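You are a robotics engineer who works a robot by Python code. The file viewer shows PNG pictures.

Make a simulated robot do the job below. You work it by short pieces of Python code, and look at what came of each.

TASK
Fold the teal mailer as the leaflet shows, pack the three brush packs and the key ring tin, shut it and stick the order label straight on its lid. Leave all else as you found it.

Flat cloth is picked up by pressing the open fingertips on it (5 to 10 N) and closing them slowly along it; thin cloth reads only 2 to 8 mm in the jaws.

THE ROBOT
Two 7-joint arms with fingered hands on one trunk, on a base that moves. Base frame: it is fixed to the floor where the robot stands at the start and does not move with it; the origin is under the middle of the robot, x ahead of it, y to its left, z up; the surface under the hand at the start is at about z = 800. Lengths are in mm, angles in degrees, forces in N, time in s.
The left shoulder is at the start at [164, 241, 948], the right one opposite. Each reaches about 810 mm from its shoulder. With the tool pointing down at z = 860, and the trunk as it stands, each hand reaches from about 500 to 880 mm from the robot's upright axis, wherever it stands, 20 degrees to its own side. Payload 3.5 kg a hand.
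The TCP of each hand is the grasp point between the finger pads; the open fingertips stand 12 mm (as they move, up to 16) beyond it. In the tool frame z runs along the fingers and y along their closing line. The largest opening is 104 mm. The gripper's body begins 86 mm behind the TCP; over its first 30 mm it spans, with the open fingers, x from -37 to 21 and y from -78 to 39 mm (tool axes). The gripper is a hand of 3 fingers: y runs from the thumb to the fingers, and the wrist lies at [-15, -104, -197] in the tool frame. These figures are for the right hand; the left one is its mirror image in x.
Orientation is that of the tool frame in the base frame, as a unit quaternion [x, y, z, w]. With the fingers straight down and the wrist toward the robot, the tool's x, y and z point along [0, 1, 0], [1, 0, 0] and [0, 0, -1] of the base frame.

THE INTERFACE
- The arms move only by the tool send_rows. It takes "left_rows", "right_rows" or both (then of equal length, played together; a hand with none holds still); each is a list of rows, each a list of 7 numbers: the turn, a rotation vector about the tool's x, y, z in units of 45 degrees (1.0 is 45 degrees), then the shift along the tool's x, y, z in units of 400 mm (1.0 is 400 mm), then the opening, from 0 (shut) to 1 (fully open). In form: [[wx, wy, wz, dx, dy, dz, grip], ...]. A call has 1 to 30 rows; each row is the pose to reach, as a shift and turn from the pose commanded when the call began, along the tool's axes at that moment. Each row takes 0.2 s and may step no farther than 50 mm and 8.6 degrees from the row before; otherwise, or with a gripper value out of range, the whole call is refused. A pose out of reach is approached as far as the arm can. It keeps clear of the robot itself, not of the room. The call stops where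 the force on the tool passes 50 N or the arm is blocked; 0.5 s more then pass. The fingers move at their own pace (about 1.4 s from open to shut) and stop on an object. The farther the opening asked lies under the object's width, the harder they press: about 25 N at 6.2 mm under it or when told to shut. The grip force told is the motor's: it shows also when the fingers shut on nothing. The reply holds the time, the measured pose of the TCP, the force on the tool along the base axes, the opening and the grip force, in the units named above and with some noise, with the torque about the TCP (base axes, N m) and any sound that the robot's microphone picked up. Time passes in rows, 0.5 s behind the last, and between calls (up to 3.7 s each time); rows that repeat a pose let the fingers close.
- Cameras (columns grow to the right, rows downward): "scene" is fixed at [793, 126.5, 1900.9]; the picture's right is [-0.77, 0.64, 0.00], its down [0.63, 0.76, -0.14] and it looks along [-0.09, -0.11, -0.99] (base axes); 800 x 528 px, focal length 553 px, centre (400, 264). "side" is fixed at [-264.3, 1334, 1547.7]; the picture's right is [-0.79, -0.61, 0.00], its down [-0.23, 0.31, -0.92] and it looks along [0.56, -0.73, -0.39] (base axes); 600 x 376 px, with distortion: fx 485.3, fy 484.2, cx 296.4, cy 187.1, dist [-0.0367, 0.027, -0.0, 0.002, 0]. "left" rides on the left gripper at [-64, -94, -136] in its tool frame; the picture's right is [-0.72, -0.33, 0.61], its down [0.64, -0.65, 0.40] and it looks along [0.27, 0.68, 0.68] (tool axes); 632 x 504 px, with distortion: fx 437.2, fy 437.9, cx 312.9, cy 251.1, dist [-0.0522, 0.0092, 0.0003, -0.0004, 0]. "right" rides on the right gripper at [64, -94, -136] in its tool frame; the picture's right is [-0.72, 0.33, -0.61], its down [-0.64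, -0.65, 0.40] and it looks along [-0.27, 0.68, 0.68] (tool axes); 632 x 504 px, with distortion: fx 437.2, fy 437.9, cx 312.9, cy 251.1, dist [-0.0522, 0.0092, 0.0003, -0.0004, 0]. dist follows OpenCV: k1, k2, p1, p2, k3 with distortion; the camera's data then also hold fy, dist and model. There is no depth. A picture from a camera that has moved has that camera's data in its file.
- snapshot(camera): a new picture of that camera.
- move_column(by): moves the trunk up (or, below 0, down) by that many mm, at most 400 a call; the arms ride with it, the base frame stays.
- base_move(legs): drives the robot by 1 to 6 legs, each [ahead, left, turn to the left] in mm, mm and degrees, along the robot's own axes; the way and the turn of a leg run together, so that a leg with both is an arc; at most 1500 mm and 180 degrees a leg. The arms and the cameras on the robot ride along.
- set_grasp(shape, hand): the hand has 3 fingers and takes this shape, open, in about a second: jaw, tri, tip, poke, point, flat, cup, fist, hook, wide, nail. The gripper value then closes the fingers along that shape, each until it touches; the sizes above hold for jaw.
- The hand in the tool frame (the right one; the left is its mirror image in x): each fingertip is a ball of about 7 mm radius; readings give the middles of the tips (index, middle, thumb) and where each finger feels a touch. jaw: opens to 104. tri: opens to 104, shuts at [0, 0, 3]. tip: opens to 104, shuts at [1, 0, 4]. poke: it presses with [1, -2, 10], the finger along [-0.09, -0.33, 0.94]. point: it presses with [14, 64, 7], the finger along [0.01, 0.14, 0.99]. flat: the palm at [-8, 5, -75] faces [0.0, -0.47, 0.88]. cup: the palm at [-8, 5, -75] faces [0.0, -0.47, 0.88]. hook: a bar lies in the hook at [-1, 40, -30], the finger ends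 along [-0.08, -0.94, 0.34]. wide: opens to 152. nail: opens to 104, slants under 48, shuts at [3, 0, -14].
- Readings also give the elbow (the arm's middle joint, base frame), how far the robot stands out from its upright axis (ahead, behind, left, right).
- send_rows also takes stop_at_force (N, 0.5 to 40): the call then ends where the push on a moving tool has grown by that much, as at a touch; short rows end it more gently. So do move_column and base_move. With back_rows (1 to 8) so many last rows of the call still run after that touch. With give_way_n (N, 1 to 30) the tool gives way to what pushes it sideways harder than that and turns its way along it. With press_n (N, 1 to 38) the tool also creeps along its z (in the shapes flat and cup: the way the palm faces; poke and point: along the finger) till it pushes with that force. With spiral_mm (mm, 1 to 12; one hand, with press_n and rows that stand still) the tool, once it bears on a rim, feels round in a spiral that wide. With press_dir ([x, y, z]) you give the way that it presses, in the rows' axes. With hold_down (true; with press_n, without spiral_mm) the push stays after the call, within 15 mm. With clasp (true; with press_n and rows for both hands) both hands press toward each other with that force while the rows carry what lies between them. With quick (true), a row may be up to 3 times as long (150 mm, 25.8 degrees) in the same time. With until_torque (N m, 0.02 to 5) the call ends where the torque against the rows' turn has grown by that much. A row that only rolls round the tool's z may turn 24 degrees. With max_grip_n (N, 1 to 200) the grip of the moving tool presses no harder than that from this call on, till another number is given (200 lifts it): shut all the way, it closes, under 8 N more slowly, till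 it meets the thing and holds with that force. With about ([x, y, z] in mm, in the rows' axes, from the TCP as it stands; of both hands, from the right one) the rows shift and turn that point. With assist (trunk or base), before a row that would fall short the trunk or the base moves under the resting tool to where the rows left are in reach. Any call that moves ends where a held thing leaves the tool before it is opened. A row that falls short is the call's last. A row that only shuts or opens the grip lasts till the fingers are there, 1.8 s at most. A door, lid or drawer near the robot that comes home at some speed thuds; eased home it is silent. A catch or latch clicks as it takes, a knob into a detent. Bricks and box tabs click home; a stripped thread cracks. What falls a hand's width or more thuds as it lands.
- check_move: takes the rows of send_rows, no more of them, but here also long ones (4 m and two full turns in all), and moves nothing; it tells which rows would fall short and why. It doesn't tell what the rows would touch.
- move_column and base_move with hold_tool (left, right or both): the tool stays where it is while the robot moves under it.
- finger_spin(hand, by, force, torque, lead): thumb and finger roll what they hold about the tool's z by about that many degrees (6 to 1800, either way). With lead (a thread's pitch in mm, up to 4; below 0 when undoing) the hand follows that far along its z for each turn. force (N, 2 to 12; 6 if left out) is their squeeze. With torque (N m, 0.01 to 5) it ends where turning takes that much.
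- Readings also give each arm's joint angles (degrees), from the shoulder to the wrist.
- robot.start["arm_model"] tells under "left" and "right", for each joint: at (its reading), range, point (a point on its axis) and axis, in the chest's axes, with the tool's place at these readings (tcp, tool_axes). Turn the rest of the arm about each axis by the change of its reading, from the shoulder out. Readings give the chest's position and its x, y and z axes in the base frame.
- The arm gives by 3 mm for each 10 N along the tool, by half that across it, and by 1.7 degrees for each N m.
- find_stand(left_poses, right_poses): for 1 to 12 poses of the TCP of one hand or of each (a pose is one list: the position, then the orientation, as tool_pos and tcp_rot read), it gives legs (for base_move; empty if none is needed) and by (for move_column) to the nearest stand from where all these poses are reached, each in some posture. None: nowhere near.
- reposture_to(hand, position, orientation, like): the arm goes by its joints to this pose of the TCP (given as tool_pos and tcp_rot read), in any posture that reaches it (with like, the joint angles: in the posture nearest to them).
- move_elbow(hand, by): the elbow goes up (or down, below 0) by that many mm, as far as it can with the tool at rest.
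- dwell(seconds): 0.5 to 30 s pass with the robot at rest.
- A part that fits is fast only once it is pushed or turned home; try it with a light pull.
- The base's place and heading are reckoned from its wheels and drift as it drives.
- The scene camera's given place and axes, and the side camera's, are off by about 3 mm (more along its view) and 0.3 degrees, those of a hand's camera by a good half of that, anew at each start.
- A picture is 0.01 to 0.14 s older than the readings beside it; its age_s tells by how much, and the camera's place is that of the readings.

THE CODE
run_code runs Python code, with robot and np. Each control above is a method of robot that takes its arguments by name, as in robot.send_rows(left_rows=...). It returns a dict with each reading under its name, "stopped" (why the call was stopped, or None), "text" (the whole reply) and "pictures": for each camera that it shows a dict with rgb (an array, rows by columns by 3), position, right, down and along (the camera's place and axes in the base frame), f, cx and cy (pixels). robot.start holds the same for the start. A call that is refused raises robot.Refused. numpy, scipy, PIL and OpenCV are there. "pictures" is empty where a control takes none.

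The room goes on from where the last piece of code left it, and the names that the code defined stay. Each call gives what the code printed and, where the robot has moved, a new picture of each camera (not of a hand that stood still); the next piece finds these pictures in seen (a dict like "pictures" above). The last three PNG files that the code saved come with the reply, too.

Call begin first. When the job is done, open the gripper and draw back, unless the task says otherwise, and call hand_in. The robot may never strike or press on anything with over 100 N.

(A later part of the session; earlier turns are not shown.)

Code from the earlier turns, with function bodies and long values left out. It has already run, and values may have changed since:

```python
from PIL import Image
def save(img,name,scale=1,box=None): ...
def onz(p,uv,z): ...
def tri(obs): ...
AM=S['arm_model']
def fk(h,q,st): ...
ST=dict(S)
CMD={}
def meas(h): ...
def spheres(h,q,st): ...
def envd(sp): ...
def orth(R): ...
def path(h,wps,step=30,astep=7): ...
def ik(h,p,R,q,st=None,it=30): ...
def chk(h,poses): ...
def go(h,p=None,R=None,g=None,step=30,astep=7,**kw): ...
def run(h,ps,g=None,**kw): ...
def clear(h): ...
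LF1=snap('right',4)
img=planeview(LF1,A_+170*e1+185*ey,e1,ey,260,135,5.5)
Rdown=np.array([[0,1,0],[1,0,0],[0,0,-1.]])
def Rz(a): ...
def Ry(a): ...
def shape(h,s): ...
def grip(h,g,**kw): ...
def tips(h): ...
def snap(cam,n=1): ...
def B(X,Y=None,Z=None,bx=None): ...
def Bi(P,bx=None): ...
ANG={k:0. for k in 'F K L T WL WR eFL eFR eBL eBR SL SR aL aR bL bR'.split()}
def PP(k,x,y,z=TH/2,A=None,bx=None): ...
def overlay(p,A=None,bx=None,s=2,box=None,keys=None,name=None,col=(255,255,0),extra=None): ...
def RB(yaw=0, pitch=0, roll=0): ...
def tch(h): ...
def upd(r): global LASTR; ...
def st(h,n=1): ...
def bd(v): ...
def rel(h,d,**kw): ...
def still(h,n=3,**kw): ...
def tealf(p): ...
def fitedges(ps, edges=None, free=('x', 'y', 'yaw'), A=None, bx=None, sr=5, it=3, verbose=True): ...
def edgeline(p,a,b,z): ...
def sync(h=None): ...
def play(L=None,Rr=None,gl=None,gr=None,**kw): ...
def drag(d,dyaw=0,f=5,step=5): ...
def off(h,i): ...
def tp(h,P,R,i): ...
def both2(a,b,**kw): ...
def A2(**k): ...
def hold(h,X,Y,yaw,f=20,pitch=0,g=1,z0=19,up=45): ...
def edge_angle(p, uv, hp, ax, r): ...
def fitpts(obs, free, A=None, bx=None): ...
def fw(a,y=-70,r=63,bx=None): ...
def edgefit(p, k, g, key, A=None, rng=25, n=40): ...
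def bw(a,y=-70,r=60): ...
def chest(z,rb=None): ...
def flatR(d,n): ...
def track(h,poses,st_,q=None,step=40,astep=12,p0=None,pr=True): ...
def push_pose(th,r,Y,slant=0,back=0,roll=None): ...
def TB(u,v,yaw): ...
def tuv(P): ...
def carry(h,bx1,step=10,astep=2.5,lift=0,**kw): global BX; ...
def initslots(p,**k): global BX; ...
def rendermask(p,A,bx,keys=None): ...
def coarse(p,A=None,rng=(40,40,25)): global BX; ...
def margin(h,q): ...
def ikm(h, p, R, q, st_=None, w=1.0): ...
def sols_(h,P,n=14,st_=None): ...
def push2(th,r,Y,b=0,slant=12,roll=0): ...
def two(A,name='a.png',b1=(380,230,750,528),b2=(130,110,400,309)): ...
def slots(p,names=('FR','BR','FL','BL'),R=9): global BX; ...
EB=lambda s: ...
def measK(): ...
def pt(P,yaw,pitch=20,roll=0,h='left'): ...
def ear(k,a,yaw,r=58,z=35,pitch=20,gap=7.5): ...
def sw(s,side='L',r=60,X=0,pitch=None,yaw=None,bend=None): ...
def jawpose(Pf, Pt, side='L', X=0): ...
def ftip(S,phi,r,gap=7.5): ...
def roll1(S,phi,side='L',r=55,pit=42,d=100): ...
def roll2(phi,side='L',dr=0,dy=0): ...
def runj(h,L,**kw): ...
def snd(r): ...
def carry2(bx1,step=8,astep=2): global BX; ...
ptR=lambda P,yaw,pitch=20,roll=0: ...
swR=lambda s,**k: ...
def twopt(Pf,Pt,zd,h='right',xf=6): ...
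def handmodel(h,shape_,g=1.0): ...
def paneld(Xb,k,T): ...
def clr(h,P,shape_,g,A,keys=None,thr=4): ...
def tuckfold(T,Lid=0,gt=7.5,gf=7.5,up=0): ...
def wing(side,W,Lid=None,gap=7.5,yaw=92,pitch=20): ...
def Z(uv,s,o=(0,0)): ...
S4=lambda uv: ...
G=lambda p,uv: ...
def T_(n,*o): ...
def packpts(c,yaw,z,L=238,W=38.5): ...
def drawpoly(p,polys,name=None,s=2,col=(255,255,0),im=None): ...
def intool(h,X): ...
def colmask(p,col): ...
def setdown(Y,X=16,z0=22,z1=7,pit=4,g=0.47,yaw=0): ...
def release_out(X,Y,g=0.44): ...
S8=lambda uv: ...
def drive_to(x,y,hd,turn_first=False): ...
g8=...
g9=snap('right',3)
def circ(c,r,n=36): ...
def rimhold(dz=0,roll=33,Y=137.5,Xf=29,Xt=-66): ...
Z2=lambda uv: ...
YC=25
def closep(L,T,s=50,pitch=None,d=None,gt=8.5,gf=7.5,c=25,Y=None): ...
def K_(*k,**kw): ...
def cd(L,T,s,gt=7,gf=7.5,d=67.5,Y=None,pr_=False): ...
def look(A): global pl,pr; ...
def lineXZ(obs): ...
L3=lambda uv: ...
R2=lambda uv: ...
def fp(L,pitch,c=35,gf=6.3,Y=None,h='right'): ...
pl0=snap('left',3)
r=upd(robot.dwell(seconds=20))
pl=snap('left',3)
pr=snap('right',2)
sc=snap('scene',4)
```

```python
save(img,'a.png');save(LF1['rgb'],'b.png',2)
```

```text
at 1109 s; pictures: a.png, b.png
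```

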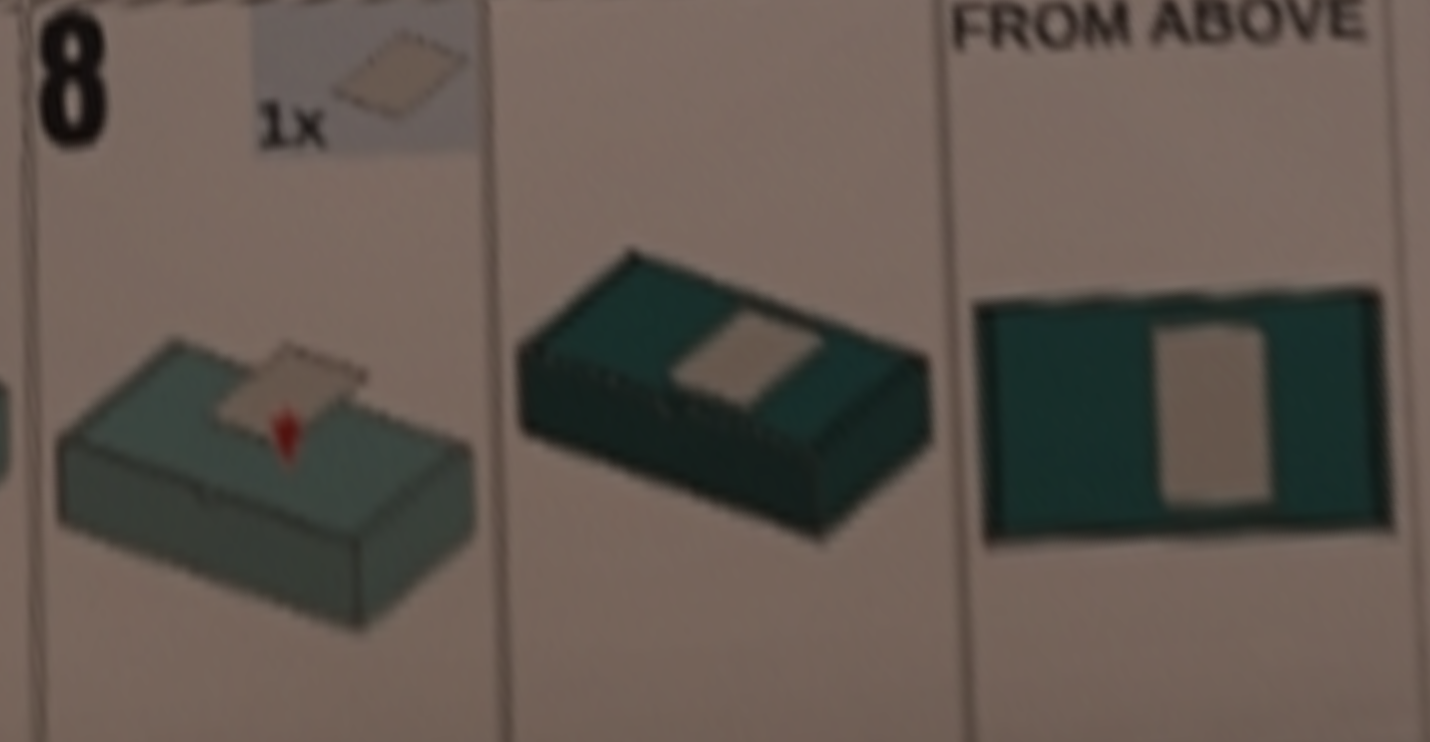

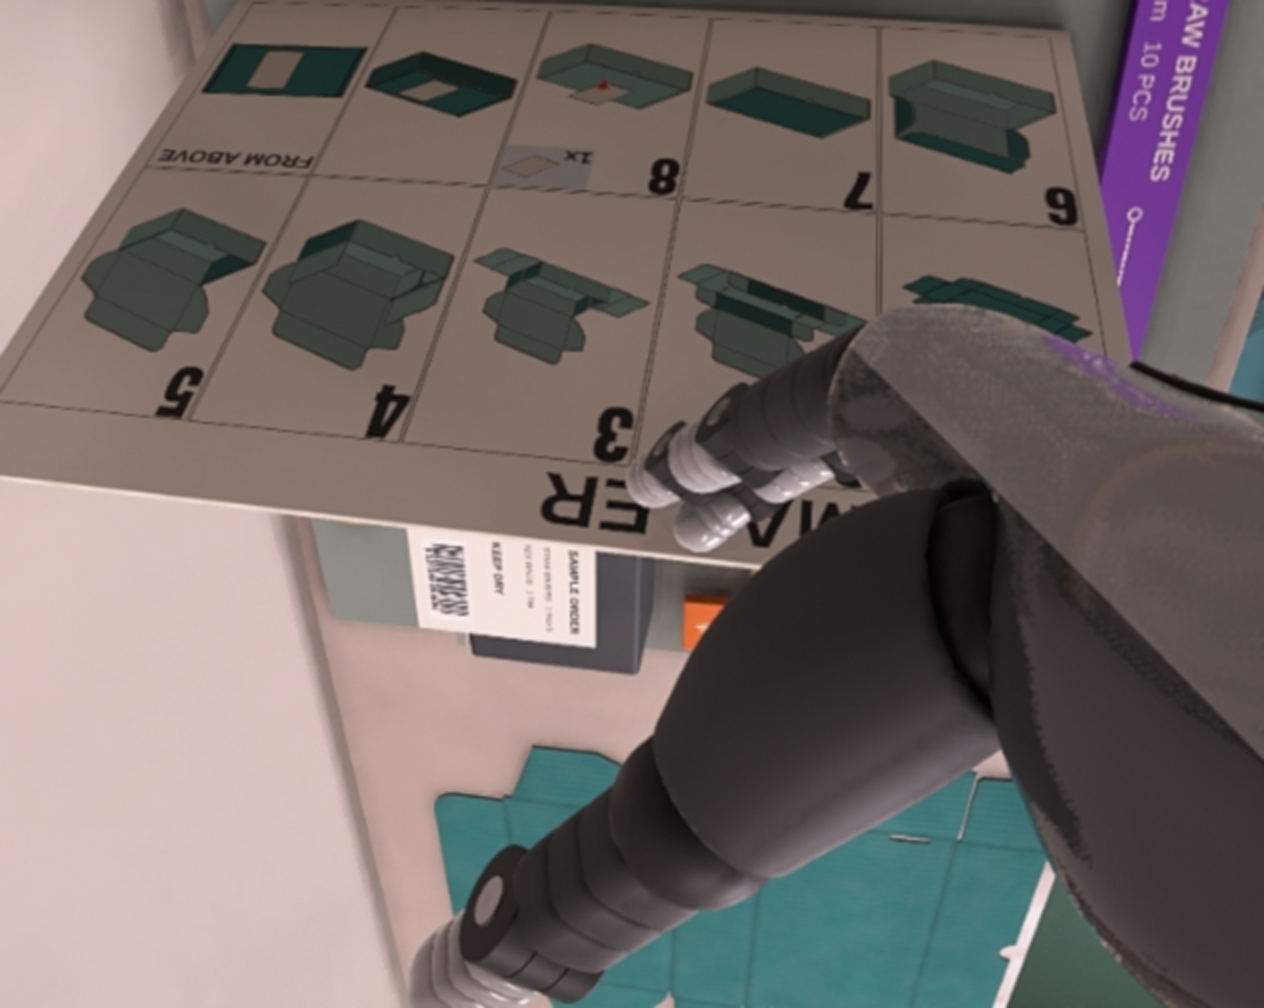

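```python
T_('FL',G(g9,(483,462)),G(g8,(611,596)))
T_('bar far-left',G(g9,(469,539)),G(g8,(627,686)));T_('bar near-left',G(g9,(474,566)),G(g8,(643,708)))
for z in (889,891): print(z,[onz(g9,Z(u,2),z).round(1).tolist() for u in((483,462),(469,539),(474,566),(448,574),(510,556))])
e1=np.array([np.cos(np.radians(-6)),np.sin(np.radians(-6)),0]);e2=np.array([e1[1],-e1[0],0]);ez=np.array([0,0,1.])
FLc=np.array([877,-182.5,890.5])
PINCH=FLc-14*e1+16*e2;RPK=np.c_[-e1,-ez,e2]
def allsol(h,P,S,n=25,seed=0):
    rg=np.array(AM[h]['range']);rs=np.random.RandomState(seed);out=[]
    for i in range(n):
        q,e=ik(h,P[0],P[1],rg[:,0]+rs.rand(7)*(rg[:,1]-rg[:,0]),S,it=60)
        if e<1: q,e=ik(h,P[0],P[1],q,S);out.append(q)
    return out
rg=np.array(AM['right']['range'])
for h,rb,z in(('right',(190,220,10),1050),('left',(190,110,-25),1080)):
    S=chest(z,rb);print(h,rb)
    for q in allsol(h,(PINCH,RPK),S): print('  ',q.round().astype(int).tolist(),'margin',int(np.minimum(q-rg[:,0],rg[:,1]-q).min()),'elb',fk(h,q,S)[2][3].round().tolist())
```

```text
FL [ 877.6 -184.5  888.8] [[-0.5, 0.3], [0.4, -0.4]]
bar far-left [ 855.  -170.4  886.4] [[-1.8, 1.1], [1.3, -1.5]]
bar near-left [ 847.4 -169.1  886.8] [[-0.9, 0.6], [0.6, -0.7]]
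889 [[877.7, -184.7, 889.0], [854.4, -169.5, 889.0], [846.7, -167.8, 889.0], [845.5, -158.8, 889.0], [848.3, -181.0, 889.0]]
891 [[876.5, -182.8, 891.0], [853.6, -167.7, 891.0], [845.9, -166.0, 891.0], [844.7, -157.2, 891.0], [847.5, -179.1, 891.0]]
right (190, 220, 10)
   [97, 36, -80, 54, -146, 115, 113] margin 0 elb [637.0, -104.0, 1006.0]
   [76, 19, -15, 54, 146, 115, 82] margin 0 elb [630.0, -39.0, 921.0]
   [112, -13, 115, 54, 15, 64, 90] margin 10 elb [644.0, 98.0, 1061.0]
   [88, -11, 58, 54, 72, 82, 71] margin 11 elb [635.0, 91.0, 962.0]
   [86, -10, 52, 54, -103, -84, -110] margin 13 elb [634.0, 84.0, 952.0]
   [77, 3, 19, 54, -71, -101, -109] margin 13 elb [630.0, 29.0, 917.0]
   [75, 10, 5, 54, -55, -108, -106] margin 6 elb [629.0, -1.0, 913.0]
   [124, -3, 147, 54, 158, -65, -72] margin 0 elb [648.0, 58.0, 1108.0]
   [76, 19, -15, 54, -34, -115, -98] margin 0 elb [630.0, -39.0, 921.0]
   [82, -7, 42, 54, 87, 89, 69] margin 16 elb [633.0, 70.0, 938.0]
   [93, -14, 71, 54, -120, -76, -107] margin 9 elb [637.0, 101.0, 983.0]
   [85, -9, 50, 54, 79, 86, 70] margin 13 elb [634.0, 81.0, 949.0]
   [75, 11, 2, 54, 128, 109, 75] margin 5 elb [629.0, -7.0, 913.0]
   [92, -13, 68, 54, 63, 77, 72] margin 9 elb [637.0, 99.0, 978.0]
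   [-64, 147, 56, 54, 70, -102, -56] margin 0 elb [643.0, -91.0, 1071.0]
   [75, 14, -4, 54, -46, -112, -102] margin 3 elb [629.0, -19.0, 915.0]
   [-64, 147, 56, 54, 70, -102, -56] margin 0 elb [643.0, -91.0, 1071.0]
   [76, 6, 13, 54, -64, -104, -108] margin 10 elb [630.0, 16.0, 914.0]
   [124, -3, 147, 54, 158, -65, -72] margin 0 elb [648.0, 58.0, 1108.0]
   [-64, 147, 56, 54, 70, -102, -56] margin 0 elb [643.0, -91.0, 1071.0]
   [117, -10, 127, 54, 1, 63, 97] margin 12 elb [646.0, 87.0, 1081.0]
left (190, 110, -25)
   [83, 13, -52, 47, -87, 61, -54] margin 35 elb [671.0, 200.0, 979.0]
   [94, 17, -83, 47, -57, 50, -59] margin 40 elb [685.0, 212.0, 1021.0]
   [111, -23, 132, 47, -67, -73, 73] margin 0 elb [613.0, 70.0, 1090.0]
   [80, 10, -43, 47, -96, 66, -54] margin 33 elb [664.0, 192.0, 967.0]
   [81, -23, 48, 47, 0, -90, 99] margin 0 elb [598.0, 77.0, 979.0]
   [74, -2, -10, 47, -126, 79, -60] margin 21 elb [636.0, 151.0, 945.0]
   [96, 17, -88, 47, -51, 48, -61] margin 40 elb [687.0, 212.0, 1030.0]
   [87, 15, -67, 47, -74, 56, -55] margin 38 elb [679.0, 208.0, 998.0]
   [77, -18, 31, 47, -164, 89, -74] margin 0 elb [606.0, 95.0, 960.0]
   [111, -23, 132, 47, 113, 73, -107] margin 0 elb [613.0, 70.0, 1090.0]
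   [84, 14, -56, 47, 97, -60, 126] margin 36 elb [673.0, 203.0, 984.0]
   [97, 17, -91, 47, -49, 47, -61] margin 40 elb [687.0, 212.0, 1033.0]
   [74, -11, 12, 47, 34, -86, 113] margin 12 elb [618.0, 120.0, 947.0]
   [89, 16, -70, 47, -70, 54, -56] margin 38 elb [681.0, 209.0, 1003.0]
   [109, 14, -124, 47, -7, 41, -78] margin 23 elb [686.0, 197.0, 1081.0]
at 1109 s; pictures: none, as the robot has not moved
```

```python
run('left',path('left',[(B(-20,200,220),RB(-30,10,-20))]),quiet=True)
shape('left','tip');print(1,ST['left_fingertips'])
for g in (0.3,0.0):
    grip('left',g);still('left',3);print(g,ST['left_fingertips'],ST['left_gripper_width'],ST['left_grasp_force'])
    if g==0.3: pa=snap('left')
pb=snap('left');save(np.hstack([pa['rgb'],pb['rgb']]),'a.png',1.4)
grip('left',0.3)
q0=np.array(ST['left_joint angles']);print(q0)
for rb,z in(((160,90,-20),1020),((150,60,-20),1040),((170,100,-22),1050)):
    S=chest(z,rb);q,e=ik('left',PINCH,Rz(-4)@RPK,[84,14,-56,47,97,-60,126],S,it=100);print(rb,z,q.round(),round(e),fk('left',q,S)[2][[1,3,5]].round().tolist())
```

```text
1 [[-1.3, 57.2, 2.8], [9.5, -3.5, -42.0], [-0.1, -58.3, 1.5]]
0.3 [[-0.3, 22.8, 4.3], [8.2, -3.0, -47.2], [-0.4, -23.6, 2.4]] 32.0 0.1
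0.0 [[-2.0, 0.2, 3.0], [9.1, -2.9, -57.2], [4.1, -4.2, 1.2]] 0.0 25.3
[ 85.5  54.3 -64.  120.2  67.6 -60.8  54. ]
(160, 90, -20) 1020 [ 98.   4. -54.  31. 100. -71. 116.] 0 [[373.0, 268.0, 1013.0], [655.0, 164.0, 974.0], [881.0, -0.0, 995.0]]
(150, 60, -20) 1040 [ 97.   4. -53.  24. 102. -73. 108.] 0 [[355.0, 241.0, 1034.0], [638.0, 139.0, 994.0], [881.0, -0.0, 995.0]]
(170, 100, -22) 1050 [ 94.   5. -54.  29. 100. -69. 113.] 0 [[378.0, 276.0, 1044.0], [655.0, 165.0, 991.0], [881.0, -0.0, 995.0]]
at 1118 s; pictures: scene, left, side, a.png
```

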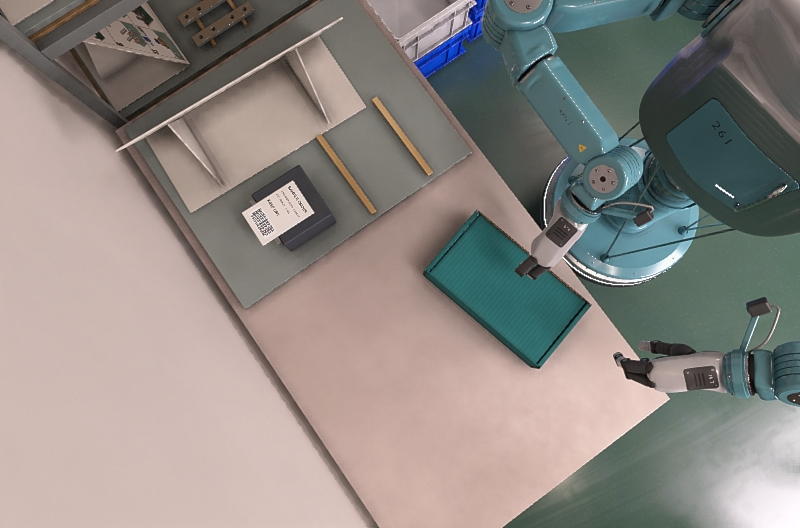

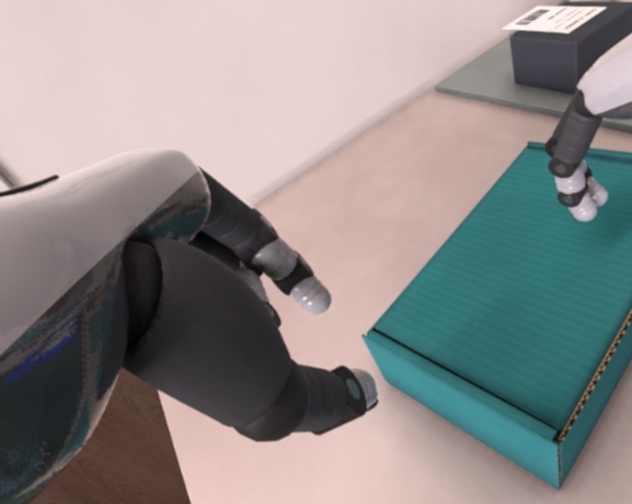

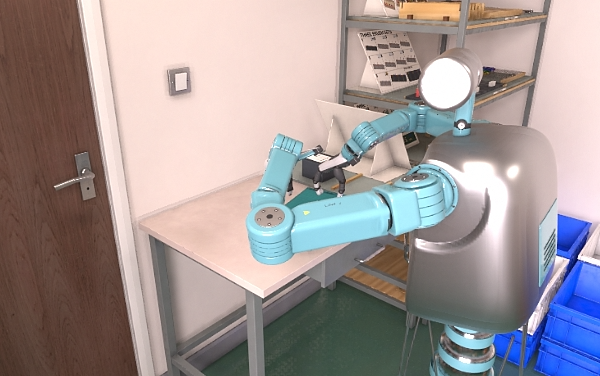

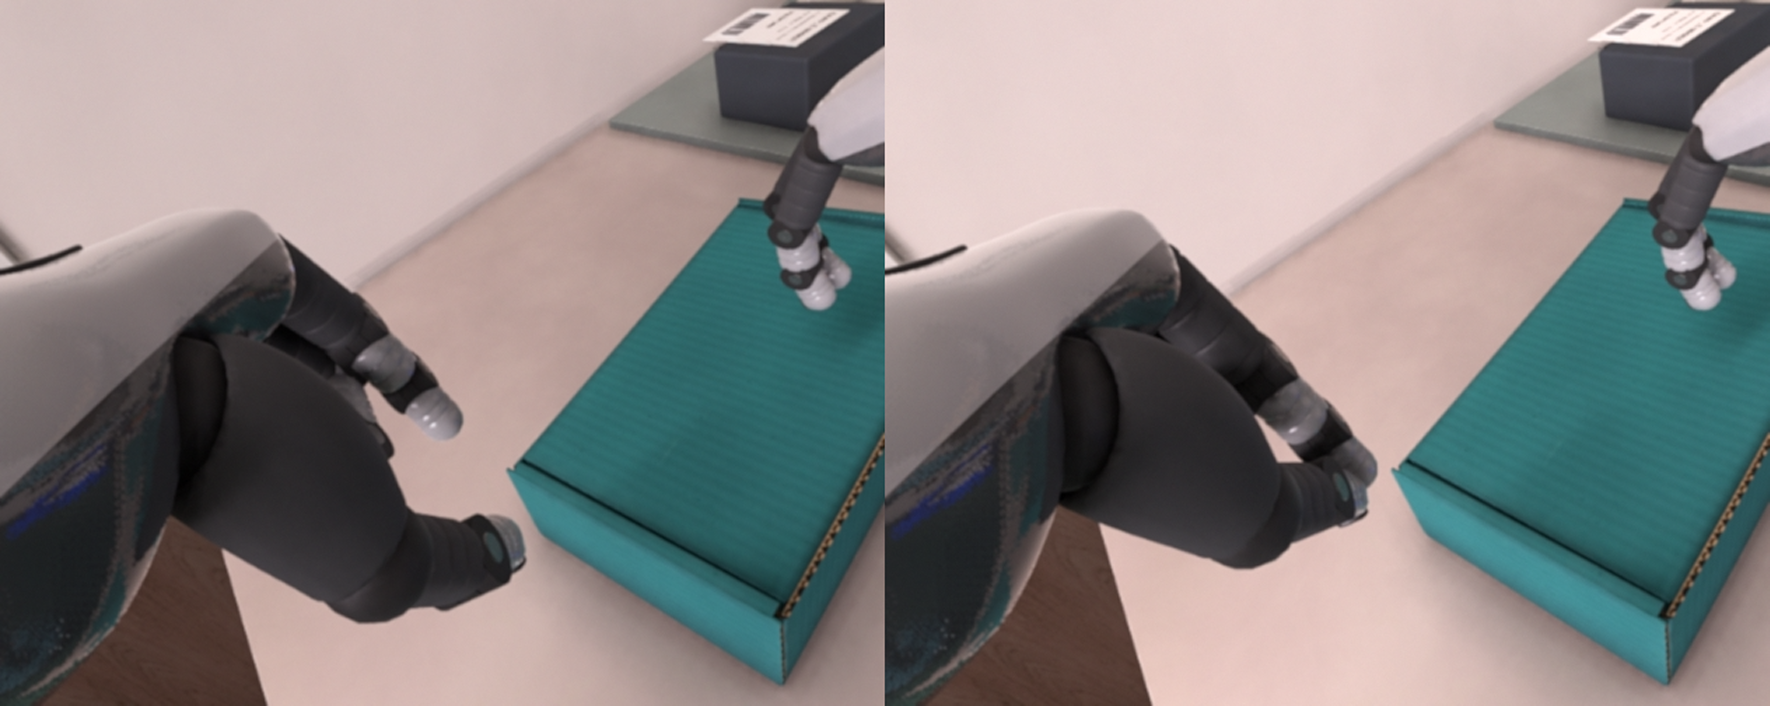

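```python
grip('left',0.1);still('left',2);print(0.1,ST['left_fingertips'],ST['left_gripper_width'],ST['left_grasp_force'],tch('left'))
for f in (4,8):
    grip('left',0.0,max_grip_n=f);still('left',8);print(f,ST['left_fingertips'],ST['left_gripper_width'],ST['left_grasp_force'],tch('left'))
    if f==4: pa=snap('left',2)
    else: pb=snap('left',2)
    grip('left',0.1)
save(np.hstack([pa['rgb'][230:430,220:420],pb['rgb'][230:430,220:420]]),'a.png',4)
```

```text
0.1 [[-0.6, 12.1, 3.2], [9.3, -3.3, -47.7], [-0.5, -13.5, 2.7]] 9.1 0.0 None
4 [[-1.8, 5.1, 4.4], [9.3, -3.0, -54.7], [0.1, -6.5, 3.2]] 0.0 4.1 None
8 [[-1.7, 2.9, 4.8], [9.0, -1.6, -58.9], [0.2, -6.9, 2.9]] 0.0 8.0 None
at 1128 s; pictures: scene, left, side, a.png
```

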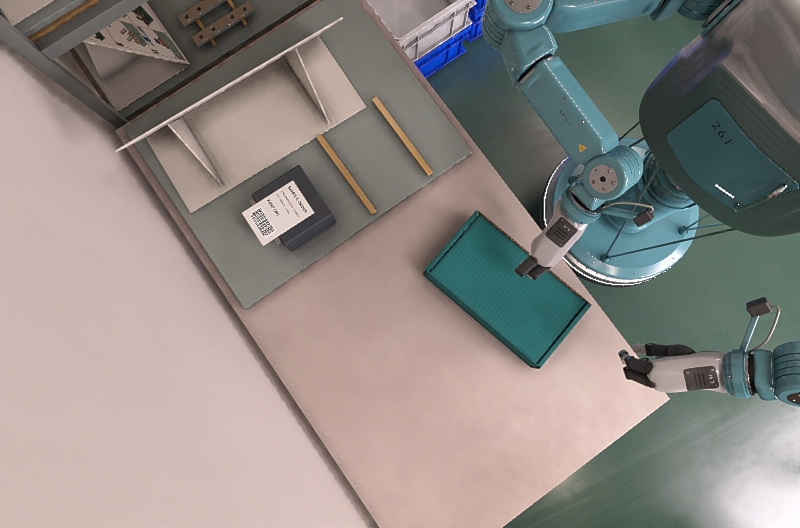

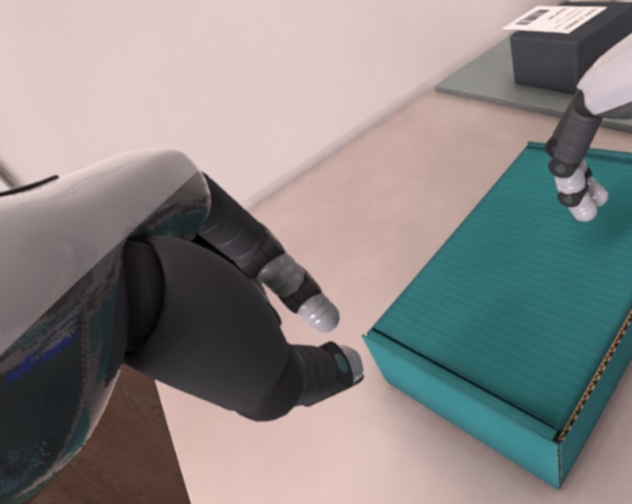

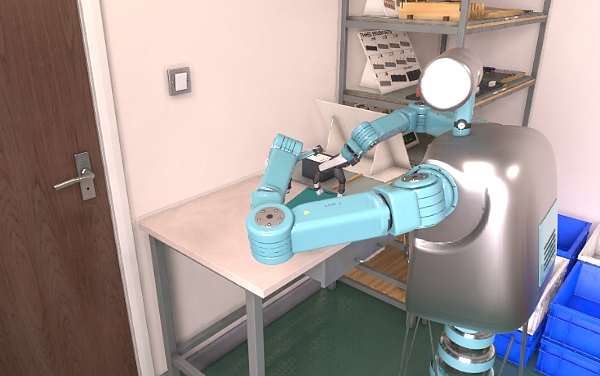

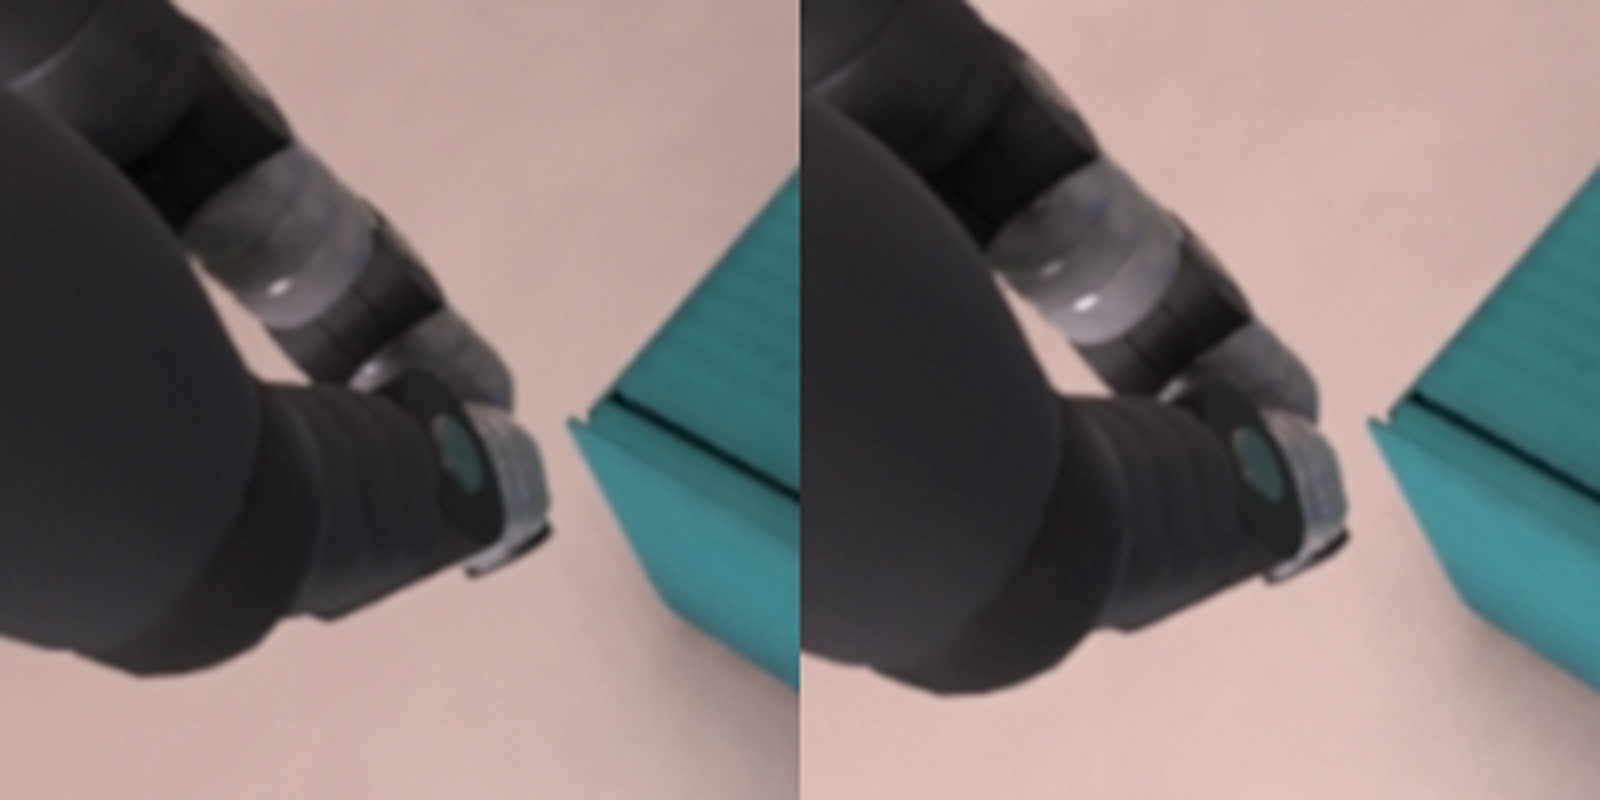

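```python
q0=np.array(ST['left_joint angles']);PT0=(np.array([635,358,1086.]),Rz(16)@RPK)
q1,e=ik('left',PT0[0],PT0[1],[100,30,-70,70,100,-70,135],ST,it=100);print(q0,q1.round(),e)
def jpath(h,qa,qb,n):
    out=[]
    for t in np.linspace(0,1,n+1)[1:]:
        p_,R_,pts=fk(h,qa*(1-t)+qb*t,ST);out.append((p_,orth(R_)))
    return out
jp=jpath('left',q0,q1,8)
for P in jp: print(P[0].round(),P[1][:,2].round(2),P[1][:,1].round(2))
_=track('left',jp,ST);print(chk('left',path('left',jp)))
PR=(np.array([480,112,1130.]),Rz(15)@Ry(-10)@Rdown);_=track('right',[PR],ST)
```

```text
[ 85.5  54.3 -64.  120.2  67.6 -60.8  54. ] [ 91.  38. -62.  69. 116. -74. 127.] 0.0034886366542145096
[ 533.  361. 1023.] [-0.1 -0.5 -0.9] [ 1.  -0.1  0. ]
[ 547.  359. 1028.] [-0.1 -0.6 -0.8] [ 1.   0.  -0.2]
[ 561.  357. 1036.] [-0.2 -0.8 -0.6] [ 0.9  0.1 -0.4]
[ 576.  355. 1045.] [-0.1 -0.8 -0.5] [ 0.8  0.2 -0.6]
[ 591.  354. 1054.] [-0.1 -0.9 -0.3] [ 0.6  0.2 -0.8]
[ 606.  354. 1065.] [-0.  -1.  -0.2] [ 0.4  0.2 -0.9]
[ 621.  356. 1075.] [ 0.1 -1.  -0.1] [ 0.2  0.1 -1. ]
[ 635.  358. 1086.] [ 0.2 -1.  -0. ] [-0.  0. -1.]
left err 0 max 0 [85, 52, -63, 114, 73, -63, 63] elb [284, 702, 1102]
left err 0 max 0 [85, 50, -62, 107, 79, -65, 72] elb [293, 694, 1100]
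left err 0 max 0 [86, 47, -60, 101, 85, -67, 81] elb [301, 685, 1099]
left err 0 max 0 [86, 45, -59, 95, 90, -70, 91] elb [308, 676, 1098]
left err 0 max 0 [86, 43, -58, 88, 95, -72, 100] elb [316, 667, 1098]
left err 0 max 0 [87, 41, -57, 82, 101, -73, 110] elb [323, 658, 1099]
left err 0 max 0 [87, 39, -56, 75, 106, -75, 119] elb [330, 649, 1100]
left err 0 max 0 [88, 36, -55, 69, 111, -77, 129] elb [336, 640, 1102]
every row is in reach
left fingertips at the last pose, as now bent (base frame): [[636.0, 354.0, 1073.0], [618.0, 402.0, 1090.0], [636.0, 355.0, 1099.0]]
right err 0 max 0 [120, 46, -77, 124, 75, -84, 65] elb [294, -200, 1225]
at 1128 s; pictures: scene, side
```

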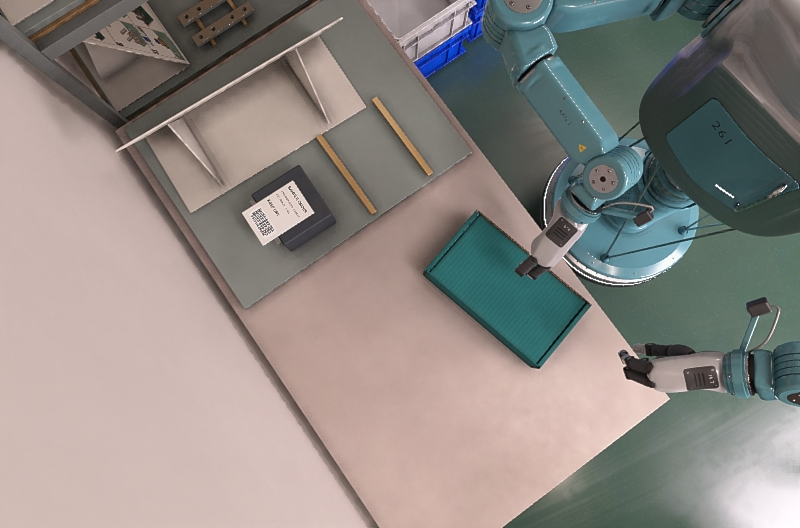

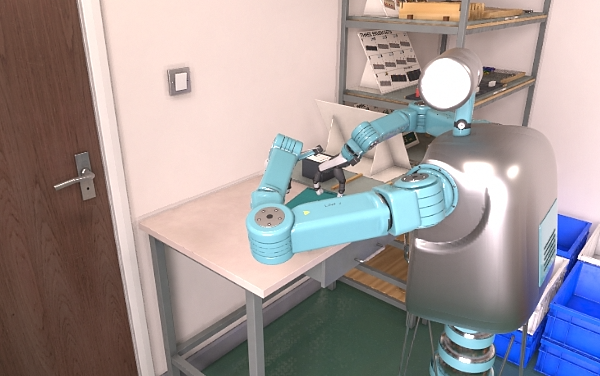

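```python
go('right',*PR,quiet=True)
run('left',path('left',jp),0.3,quiet=True);print(ST['left_joint angles'],ST['left_elbow'])
r=drive_to(160,90,-20)
print(meas('right')[0],ST['right_elbow'],clear('right'),meas('left')[0],ST['left_elbow'],clear('left'))
```

```text
[86.3, 35.7, -54.1, 68.4, 110.3, -77.6, 128.4] [335.8, 636.4, 1102.7]
None [162.7, 86.0, -20.3] [222.7, 64.4, 1151.4]
[ 571.2 -198.  1127.7] [291.9, -428.2, 1226.2] (96, 14) [ 801.7  -22.6 1084.6] [616.7, 344.5, 1102.0] (95, 9)
at 1138 s; pictures: scene, right, left, side
```

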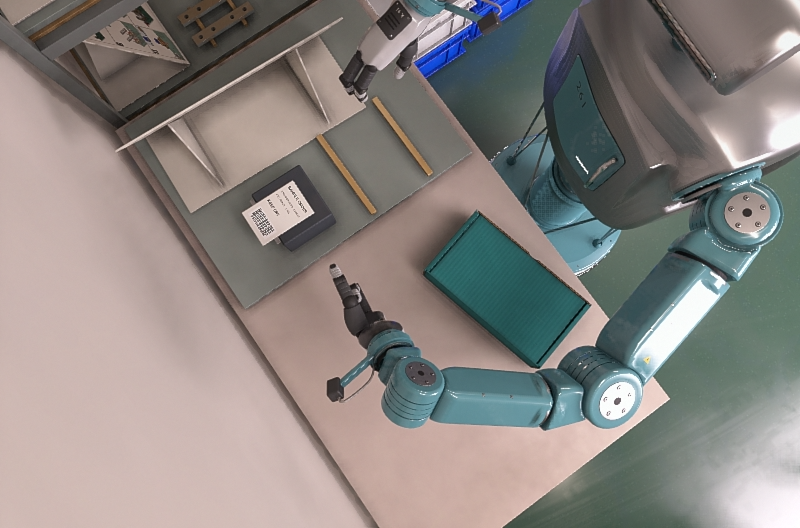

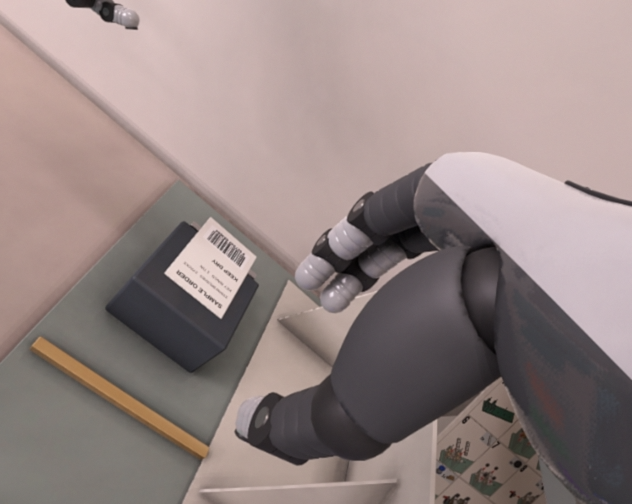

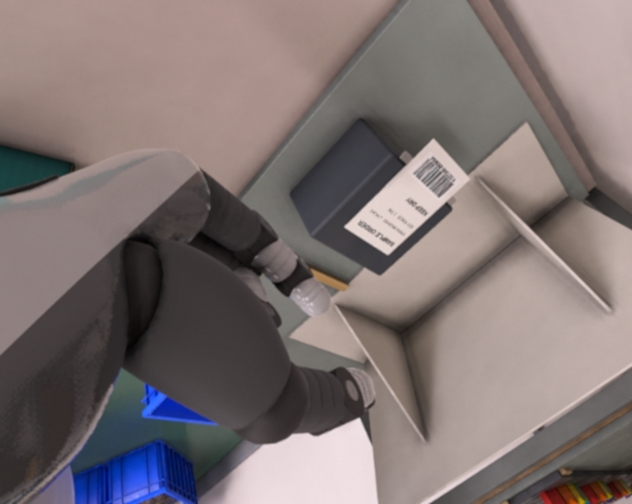

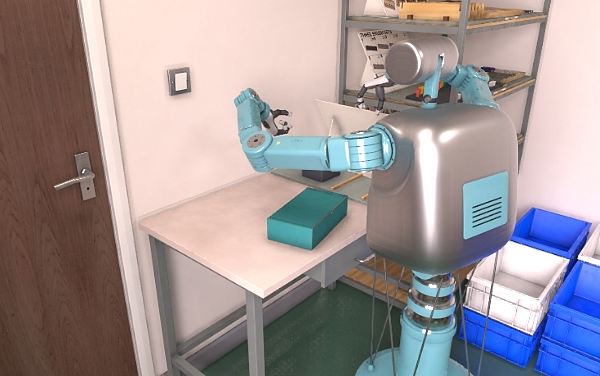

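```python
for by in (-45,-45,-38):
    r=upd(robot.move_column(by=by));sync();snd(r)
    print(r['stopped'],ST['chest position'],'R',ST['right_elbow'],clear('right'),'L',ST['left_elbow'],clear('left'),meas('left')[0],meas('right')[0])
    if ST['left_elbow'][2]<1015:
        r=upd(robot.move_elbow(hand='left',by=float(1045-ST['left_elbow'][2])));sync('left');print(' ->',ST['left_elbow'],ST['left_joint angles'])
    if clear('right')[0]<45: break
pl=snap('left',3);pr=snap('right',3)
LP=np.array([[762.5,-170,890.5],[877,-182.5,890.5],[869,-257.5,890.5],[754.7,-245,890.5]])
drawpoly(pl,[LP],'a.png');drawpoly(pr,[LP],'b.png')
```

```text
None [237.3, 59.4, 1105.8] R [347.2, -423.3, 1115.6] (80, 14) L [627.0, 318.1, 1009.2] (96, 9) [ 801.1  -23.4 1041.2] [ 569.7 -198.6 1084. ]
 -> [631.4, 346.0, 1044.2] [85.1, 36.9, -48.4, 74.8, 106.6, -79.0, 132.5]
None [254.5, 52.7, 1061.8] R [387.0, -410.5, 1037.8] (56, 18) L [639.2, 326.9, 954.7] (90, 14) [802.3 -23.1 995.2] [ 570.5 -198.9 1037.6]
 -> [640.7, 376.1, 1040.1] [99.6, 45.7, -71.5, 81.2, 122.3, -66.2, 130.1]
None [270.3, 47.3, 1022.8] R [397.1, -417.1, 1003.1] (42, 18) L [649.6, 356.6, 938.9] (65, 3) [802.5 -22.1 958.2] [ 570.1 -197.5 1000.5]
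 -> [647.5, 390.4, 1039.5] [113.9, 49.8, -90.1, 86.2, 133.9, -57.8, 125.9]
at 1145 s; pictures: scene, right, left, side, a.png, b.png
```

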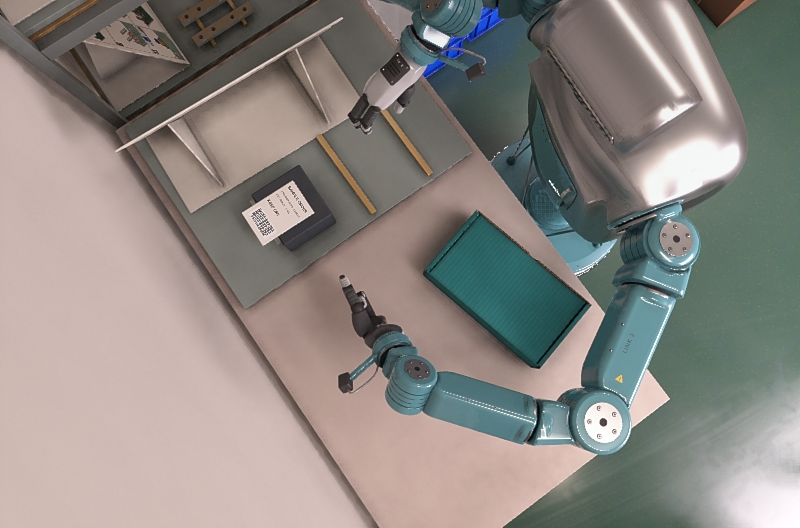

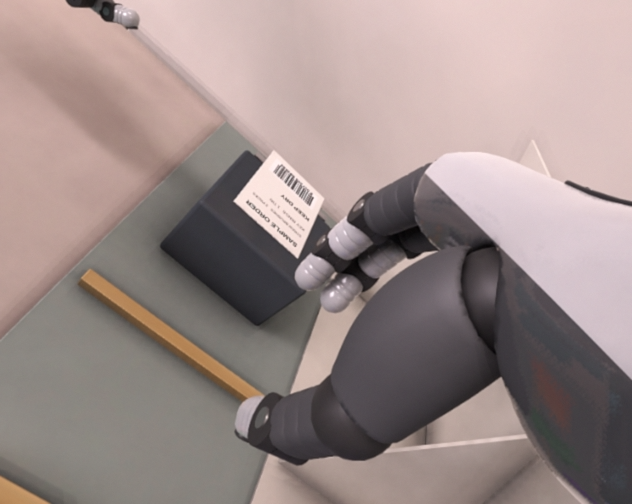

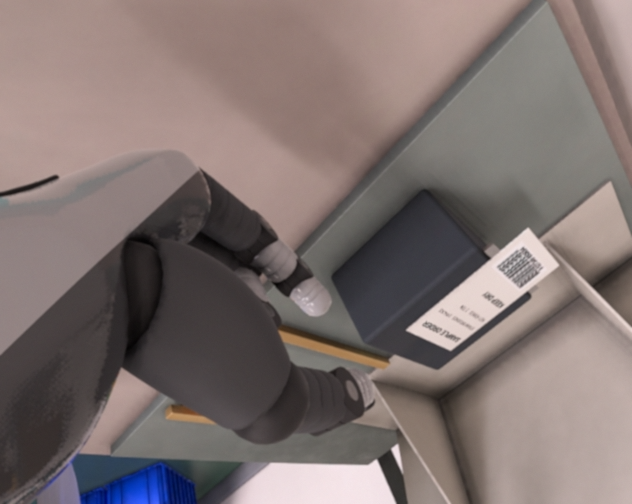

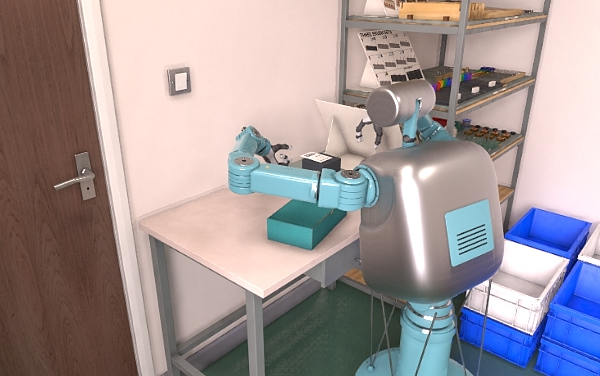

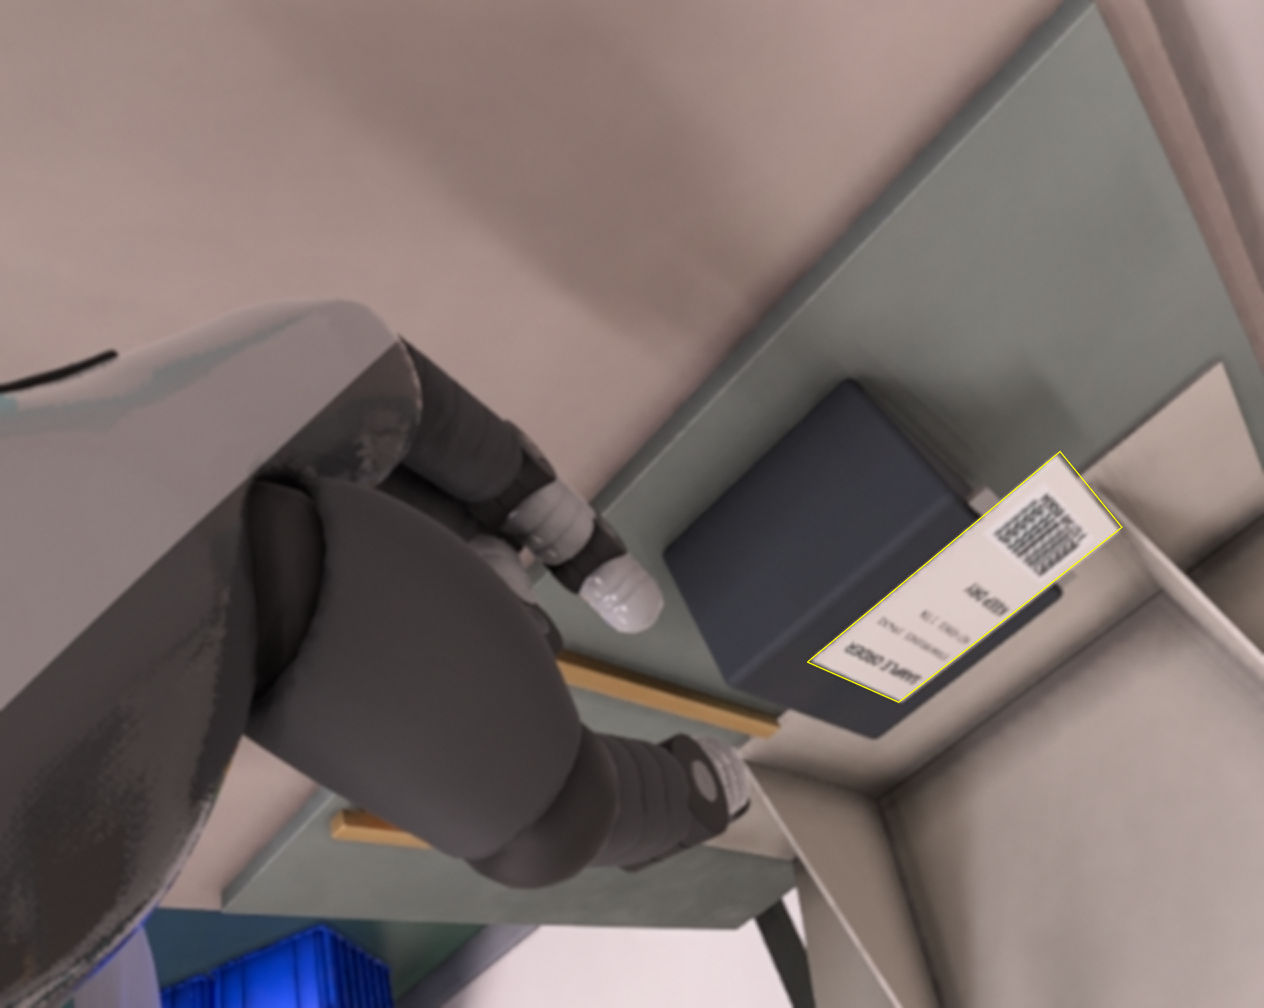

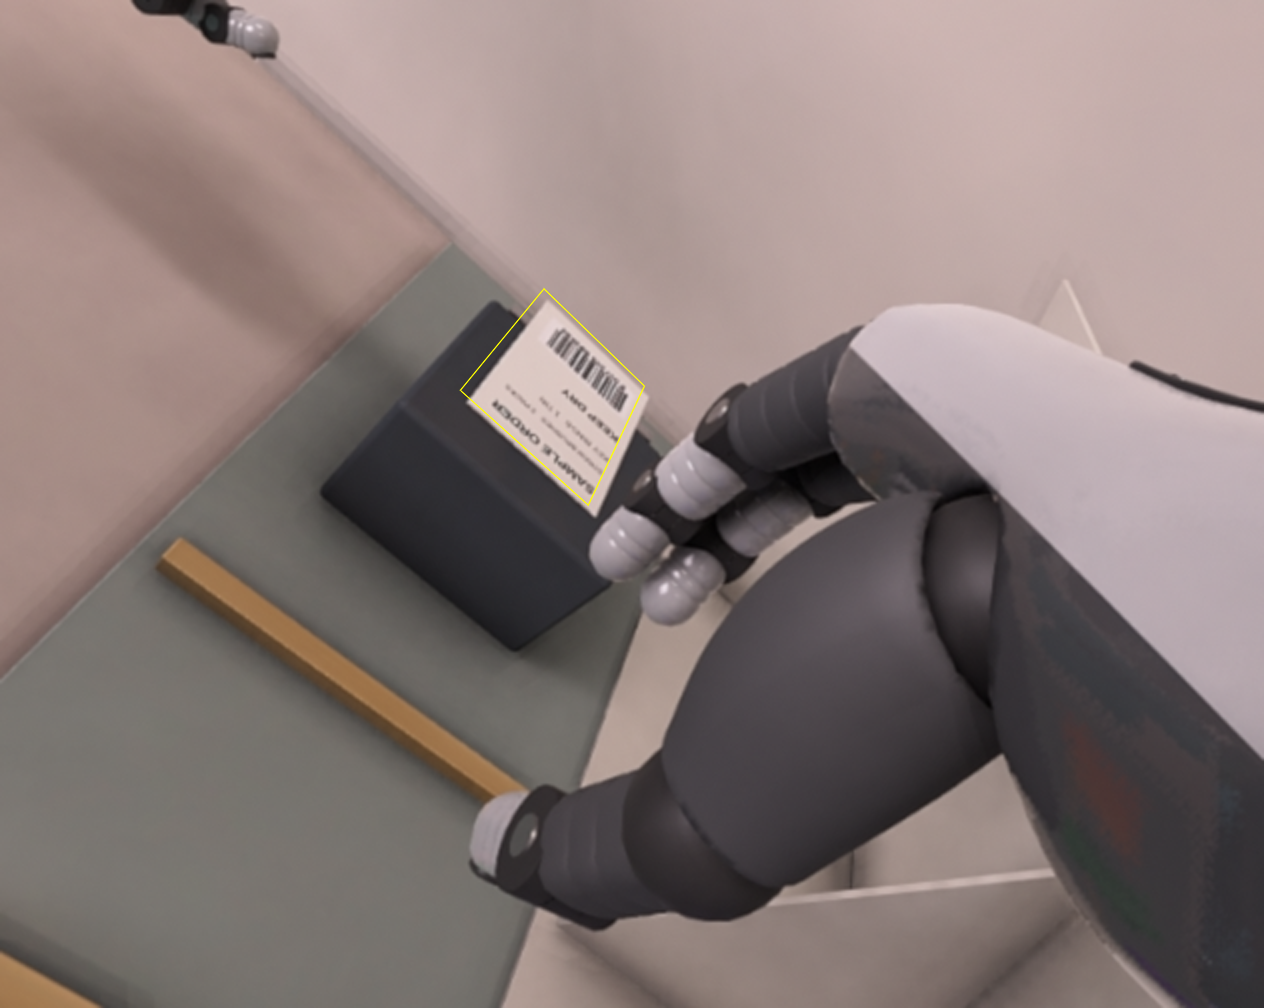

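```python
pl_a,pr_a=pl,pr
print(tri([(pl,Z((1059,455),2)),(pr,Z((548,299),2))]),tri([(pl,Z((812,661),2)),(pr,Z((467,403),2))]))
PO=np.array([-0.8,-0.7,3.8]);RPK2=Rz(-3)@RPK
def pinchpose(FL,a=12,b=14,dz=0): return (FL-a*e1+b*e2+[0,0,dz]-RPK2@PO,RPK2)
FLc=np.array([876.5,-184.5,889.])
wp=[pinchpose(FLc,8,-90,25),pinchpose(FLc,10,-35,0)]
qs=track('left',wp+[pinchpose(FLc)],ST);print(envd(spheres('left',qs[-1],ST)[0]).round());print(chk('left',wp+[pinchpose(FLc)]))
run('left',path('left',wp,step=20),0.25,quiet=True);print(meas('left')[0],tips('left').round(1),ST['left_joint angles'],ST['left_elbow'],ST['chest position'],clear('right'))
pl=snap('left',3);pr=snap('right',3);LP=np.array([FLc-115*e1,FLc,FLc+75.5*e2,FLc-115*e1+75.5*e2])
drawpoly(pl,[LP],'a.png');drawpoly(pr,[LP],'b.png')
```

```text
(array([ 875.7, -187.9,  888.2]), [array([-0.1, -0. ]), array([ 0.1, -0. ])]) (array([ 761.6, -176. ,  888.1]), [array([-0.1, -0. ]), array([ 0.1, -0. ])])
left err 0 max 0 [108, 29, -89, 53, 136, -63, 114] elb [675, 282, 1016]
left err 0 max 0 [105, 20, -89, 46, 135, -59, 113] elb [674, 235, 1004]
left err 0 max 0 [105, 9, -89, 35, 136, -60, 112] elb [663, 182, 1004]
[ 12.  12. 108.  -4.  18. 110.  98.  63.  90.  26.  81. 159. 147. 142. 137. 137. 135. 134. 133. 143. 140. 127.  79.  79.  81.  82.  83.]
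every row is in reach
left fingertips at the last pose, as now bent (base frame): [[861.0, -198.0, 866.0], [860.0, -146.0, 892.0], [860.0, -197.0, 911.0]]
[ 867.7 -146.4  887.5] [[ 867.5 -149.8  867.2]
 [ 866.   -98.1  891.1]
 [ 866.3 -150.1  908.3]] [106.2, 19.2, -89.7, 45.3, 135.9, -59.9, 113.1] [673.9, 232.3, 1003.6] [272.1, 48.0, 1021.4] (41, 18)
at 1148 s; pictures: scene, left, side, a.png, b.png
```

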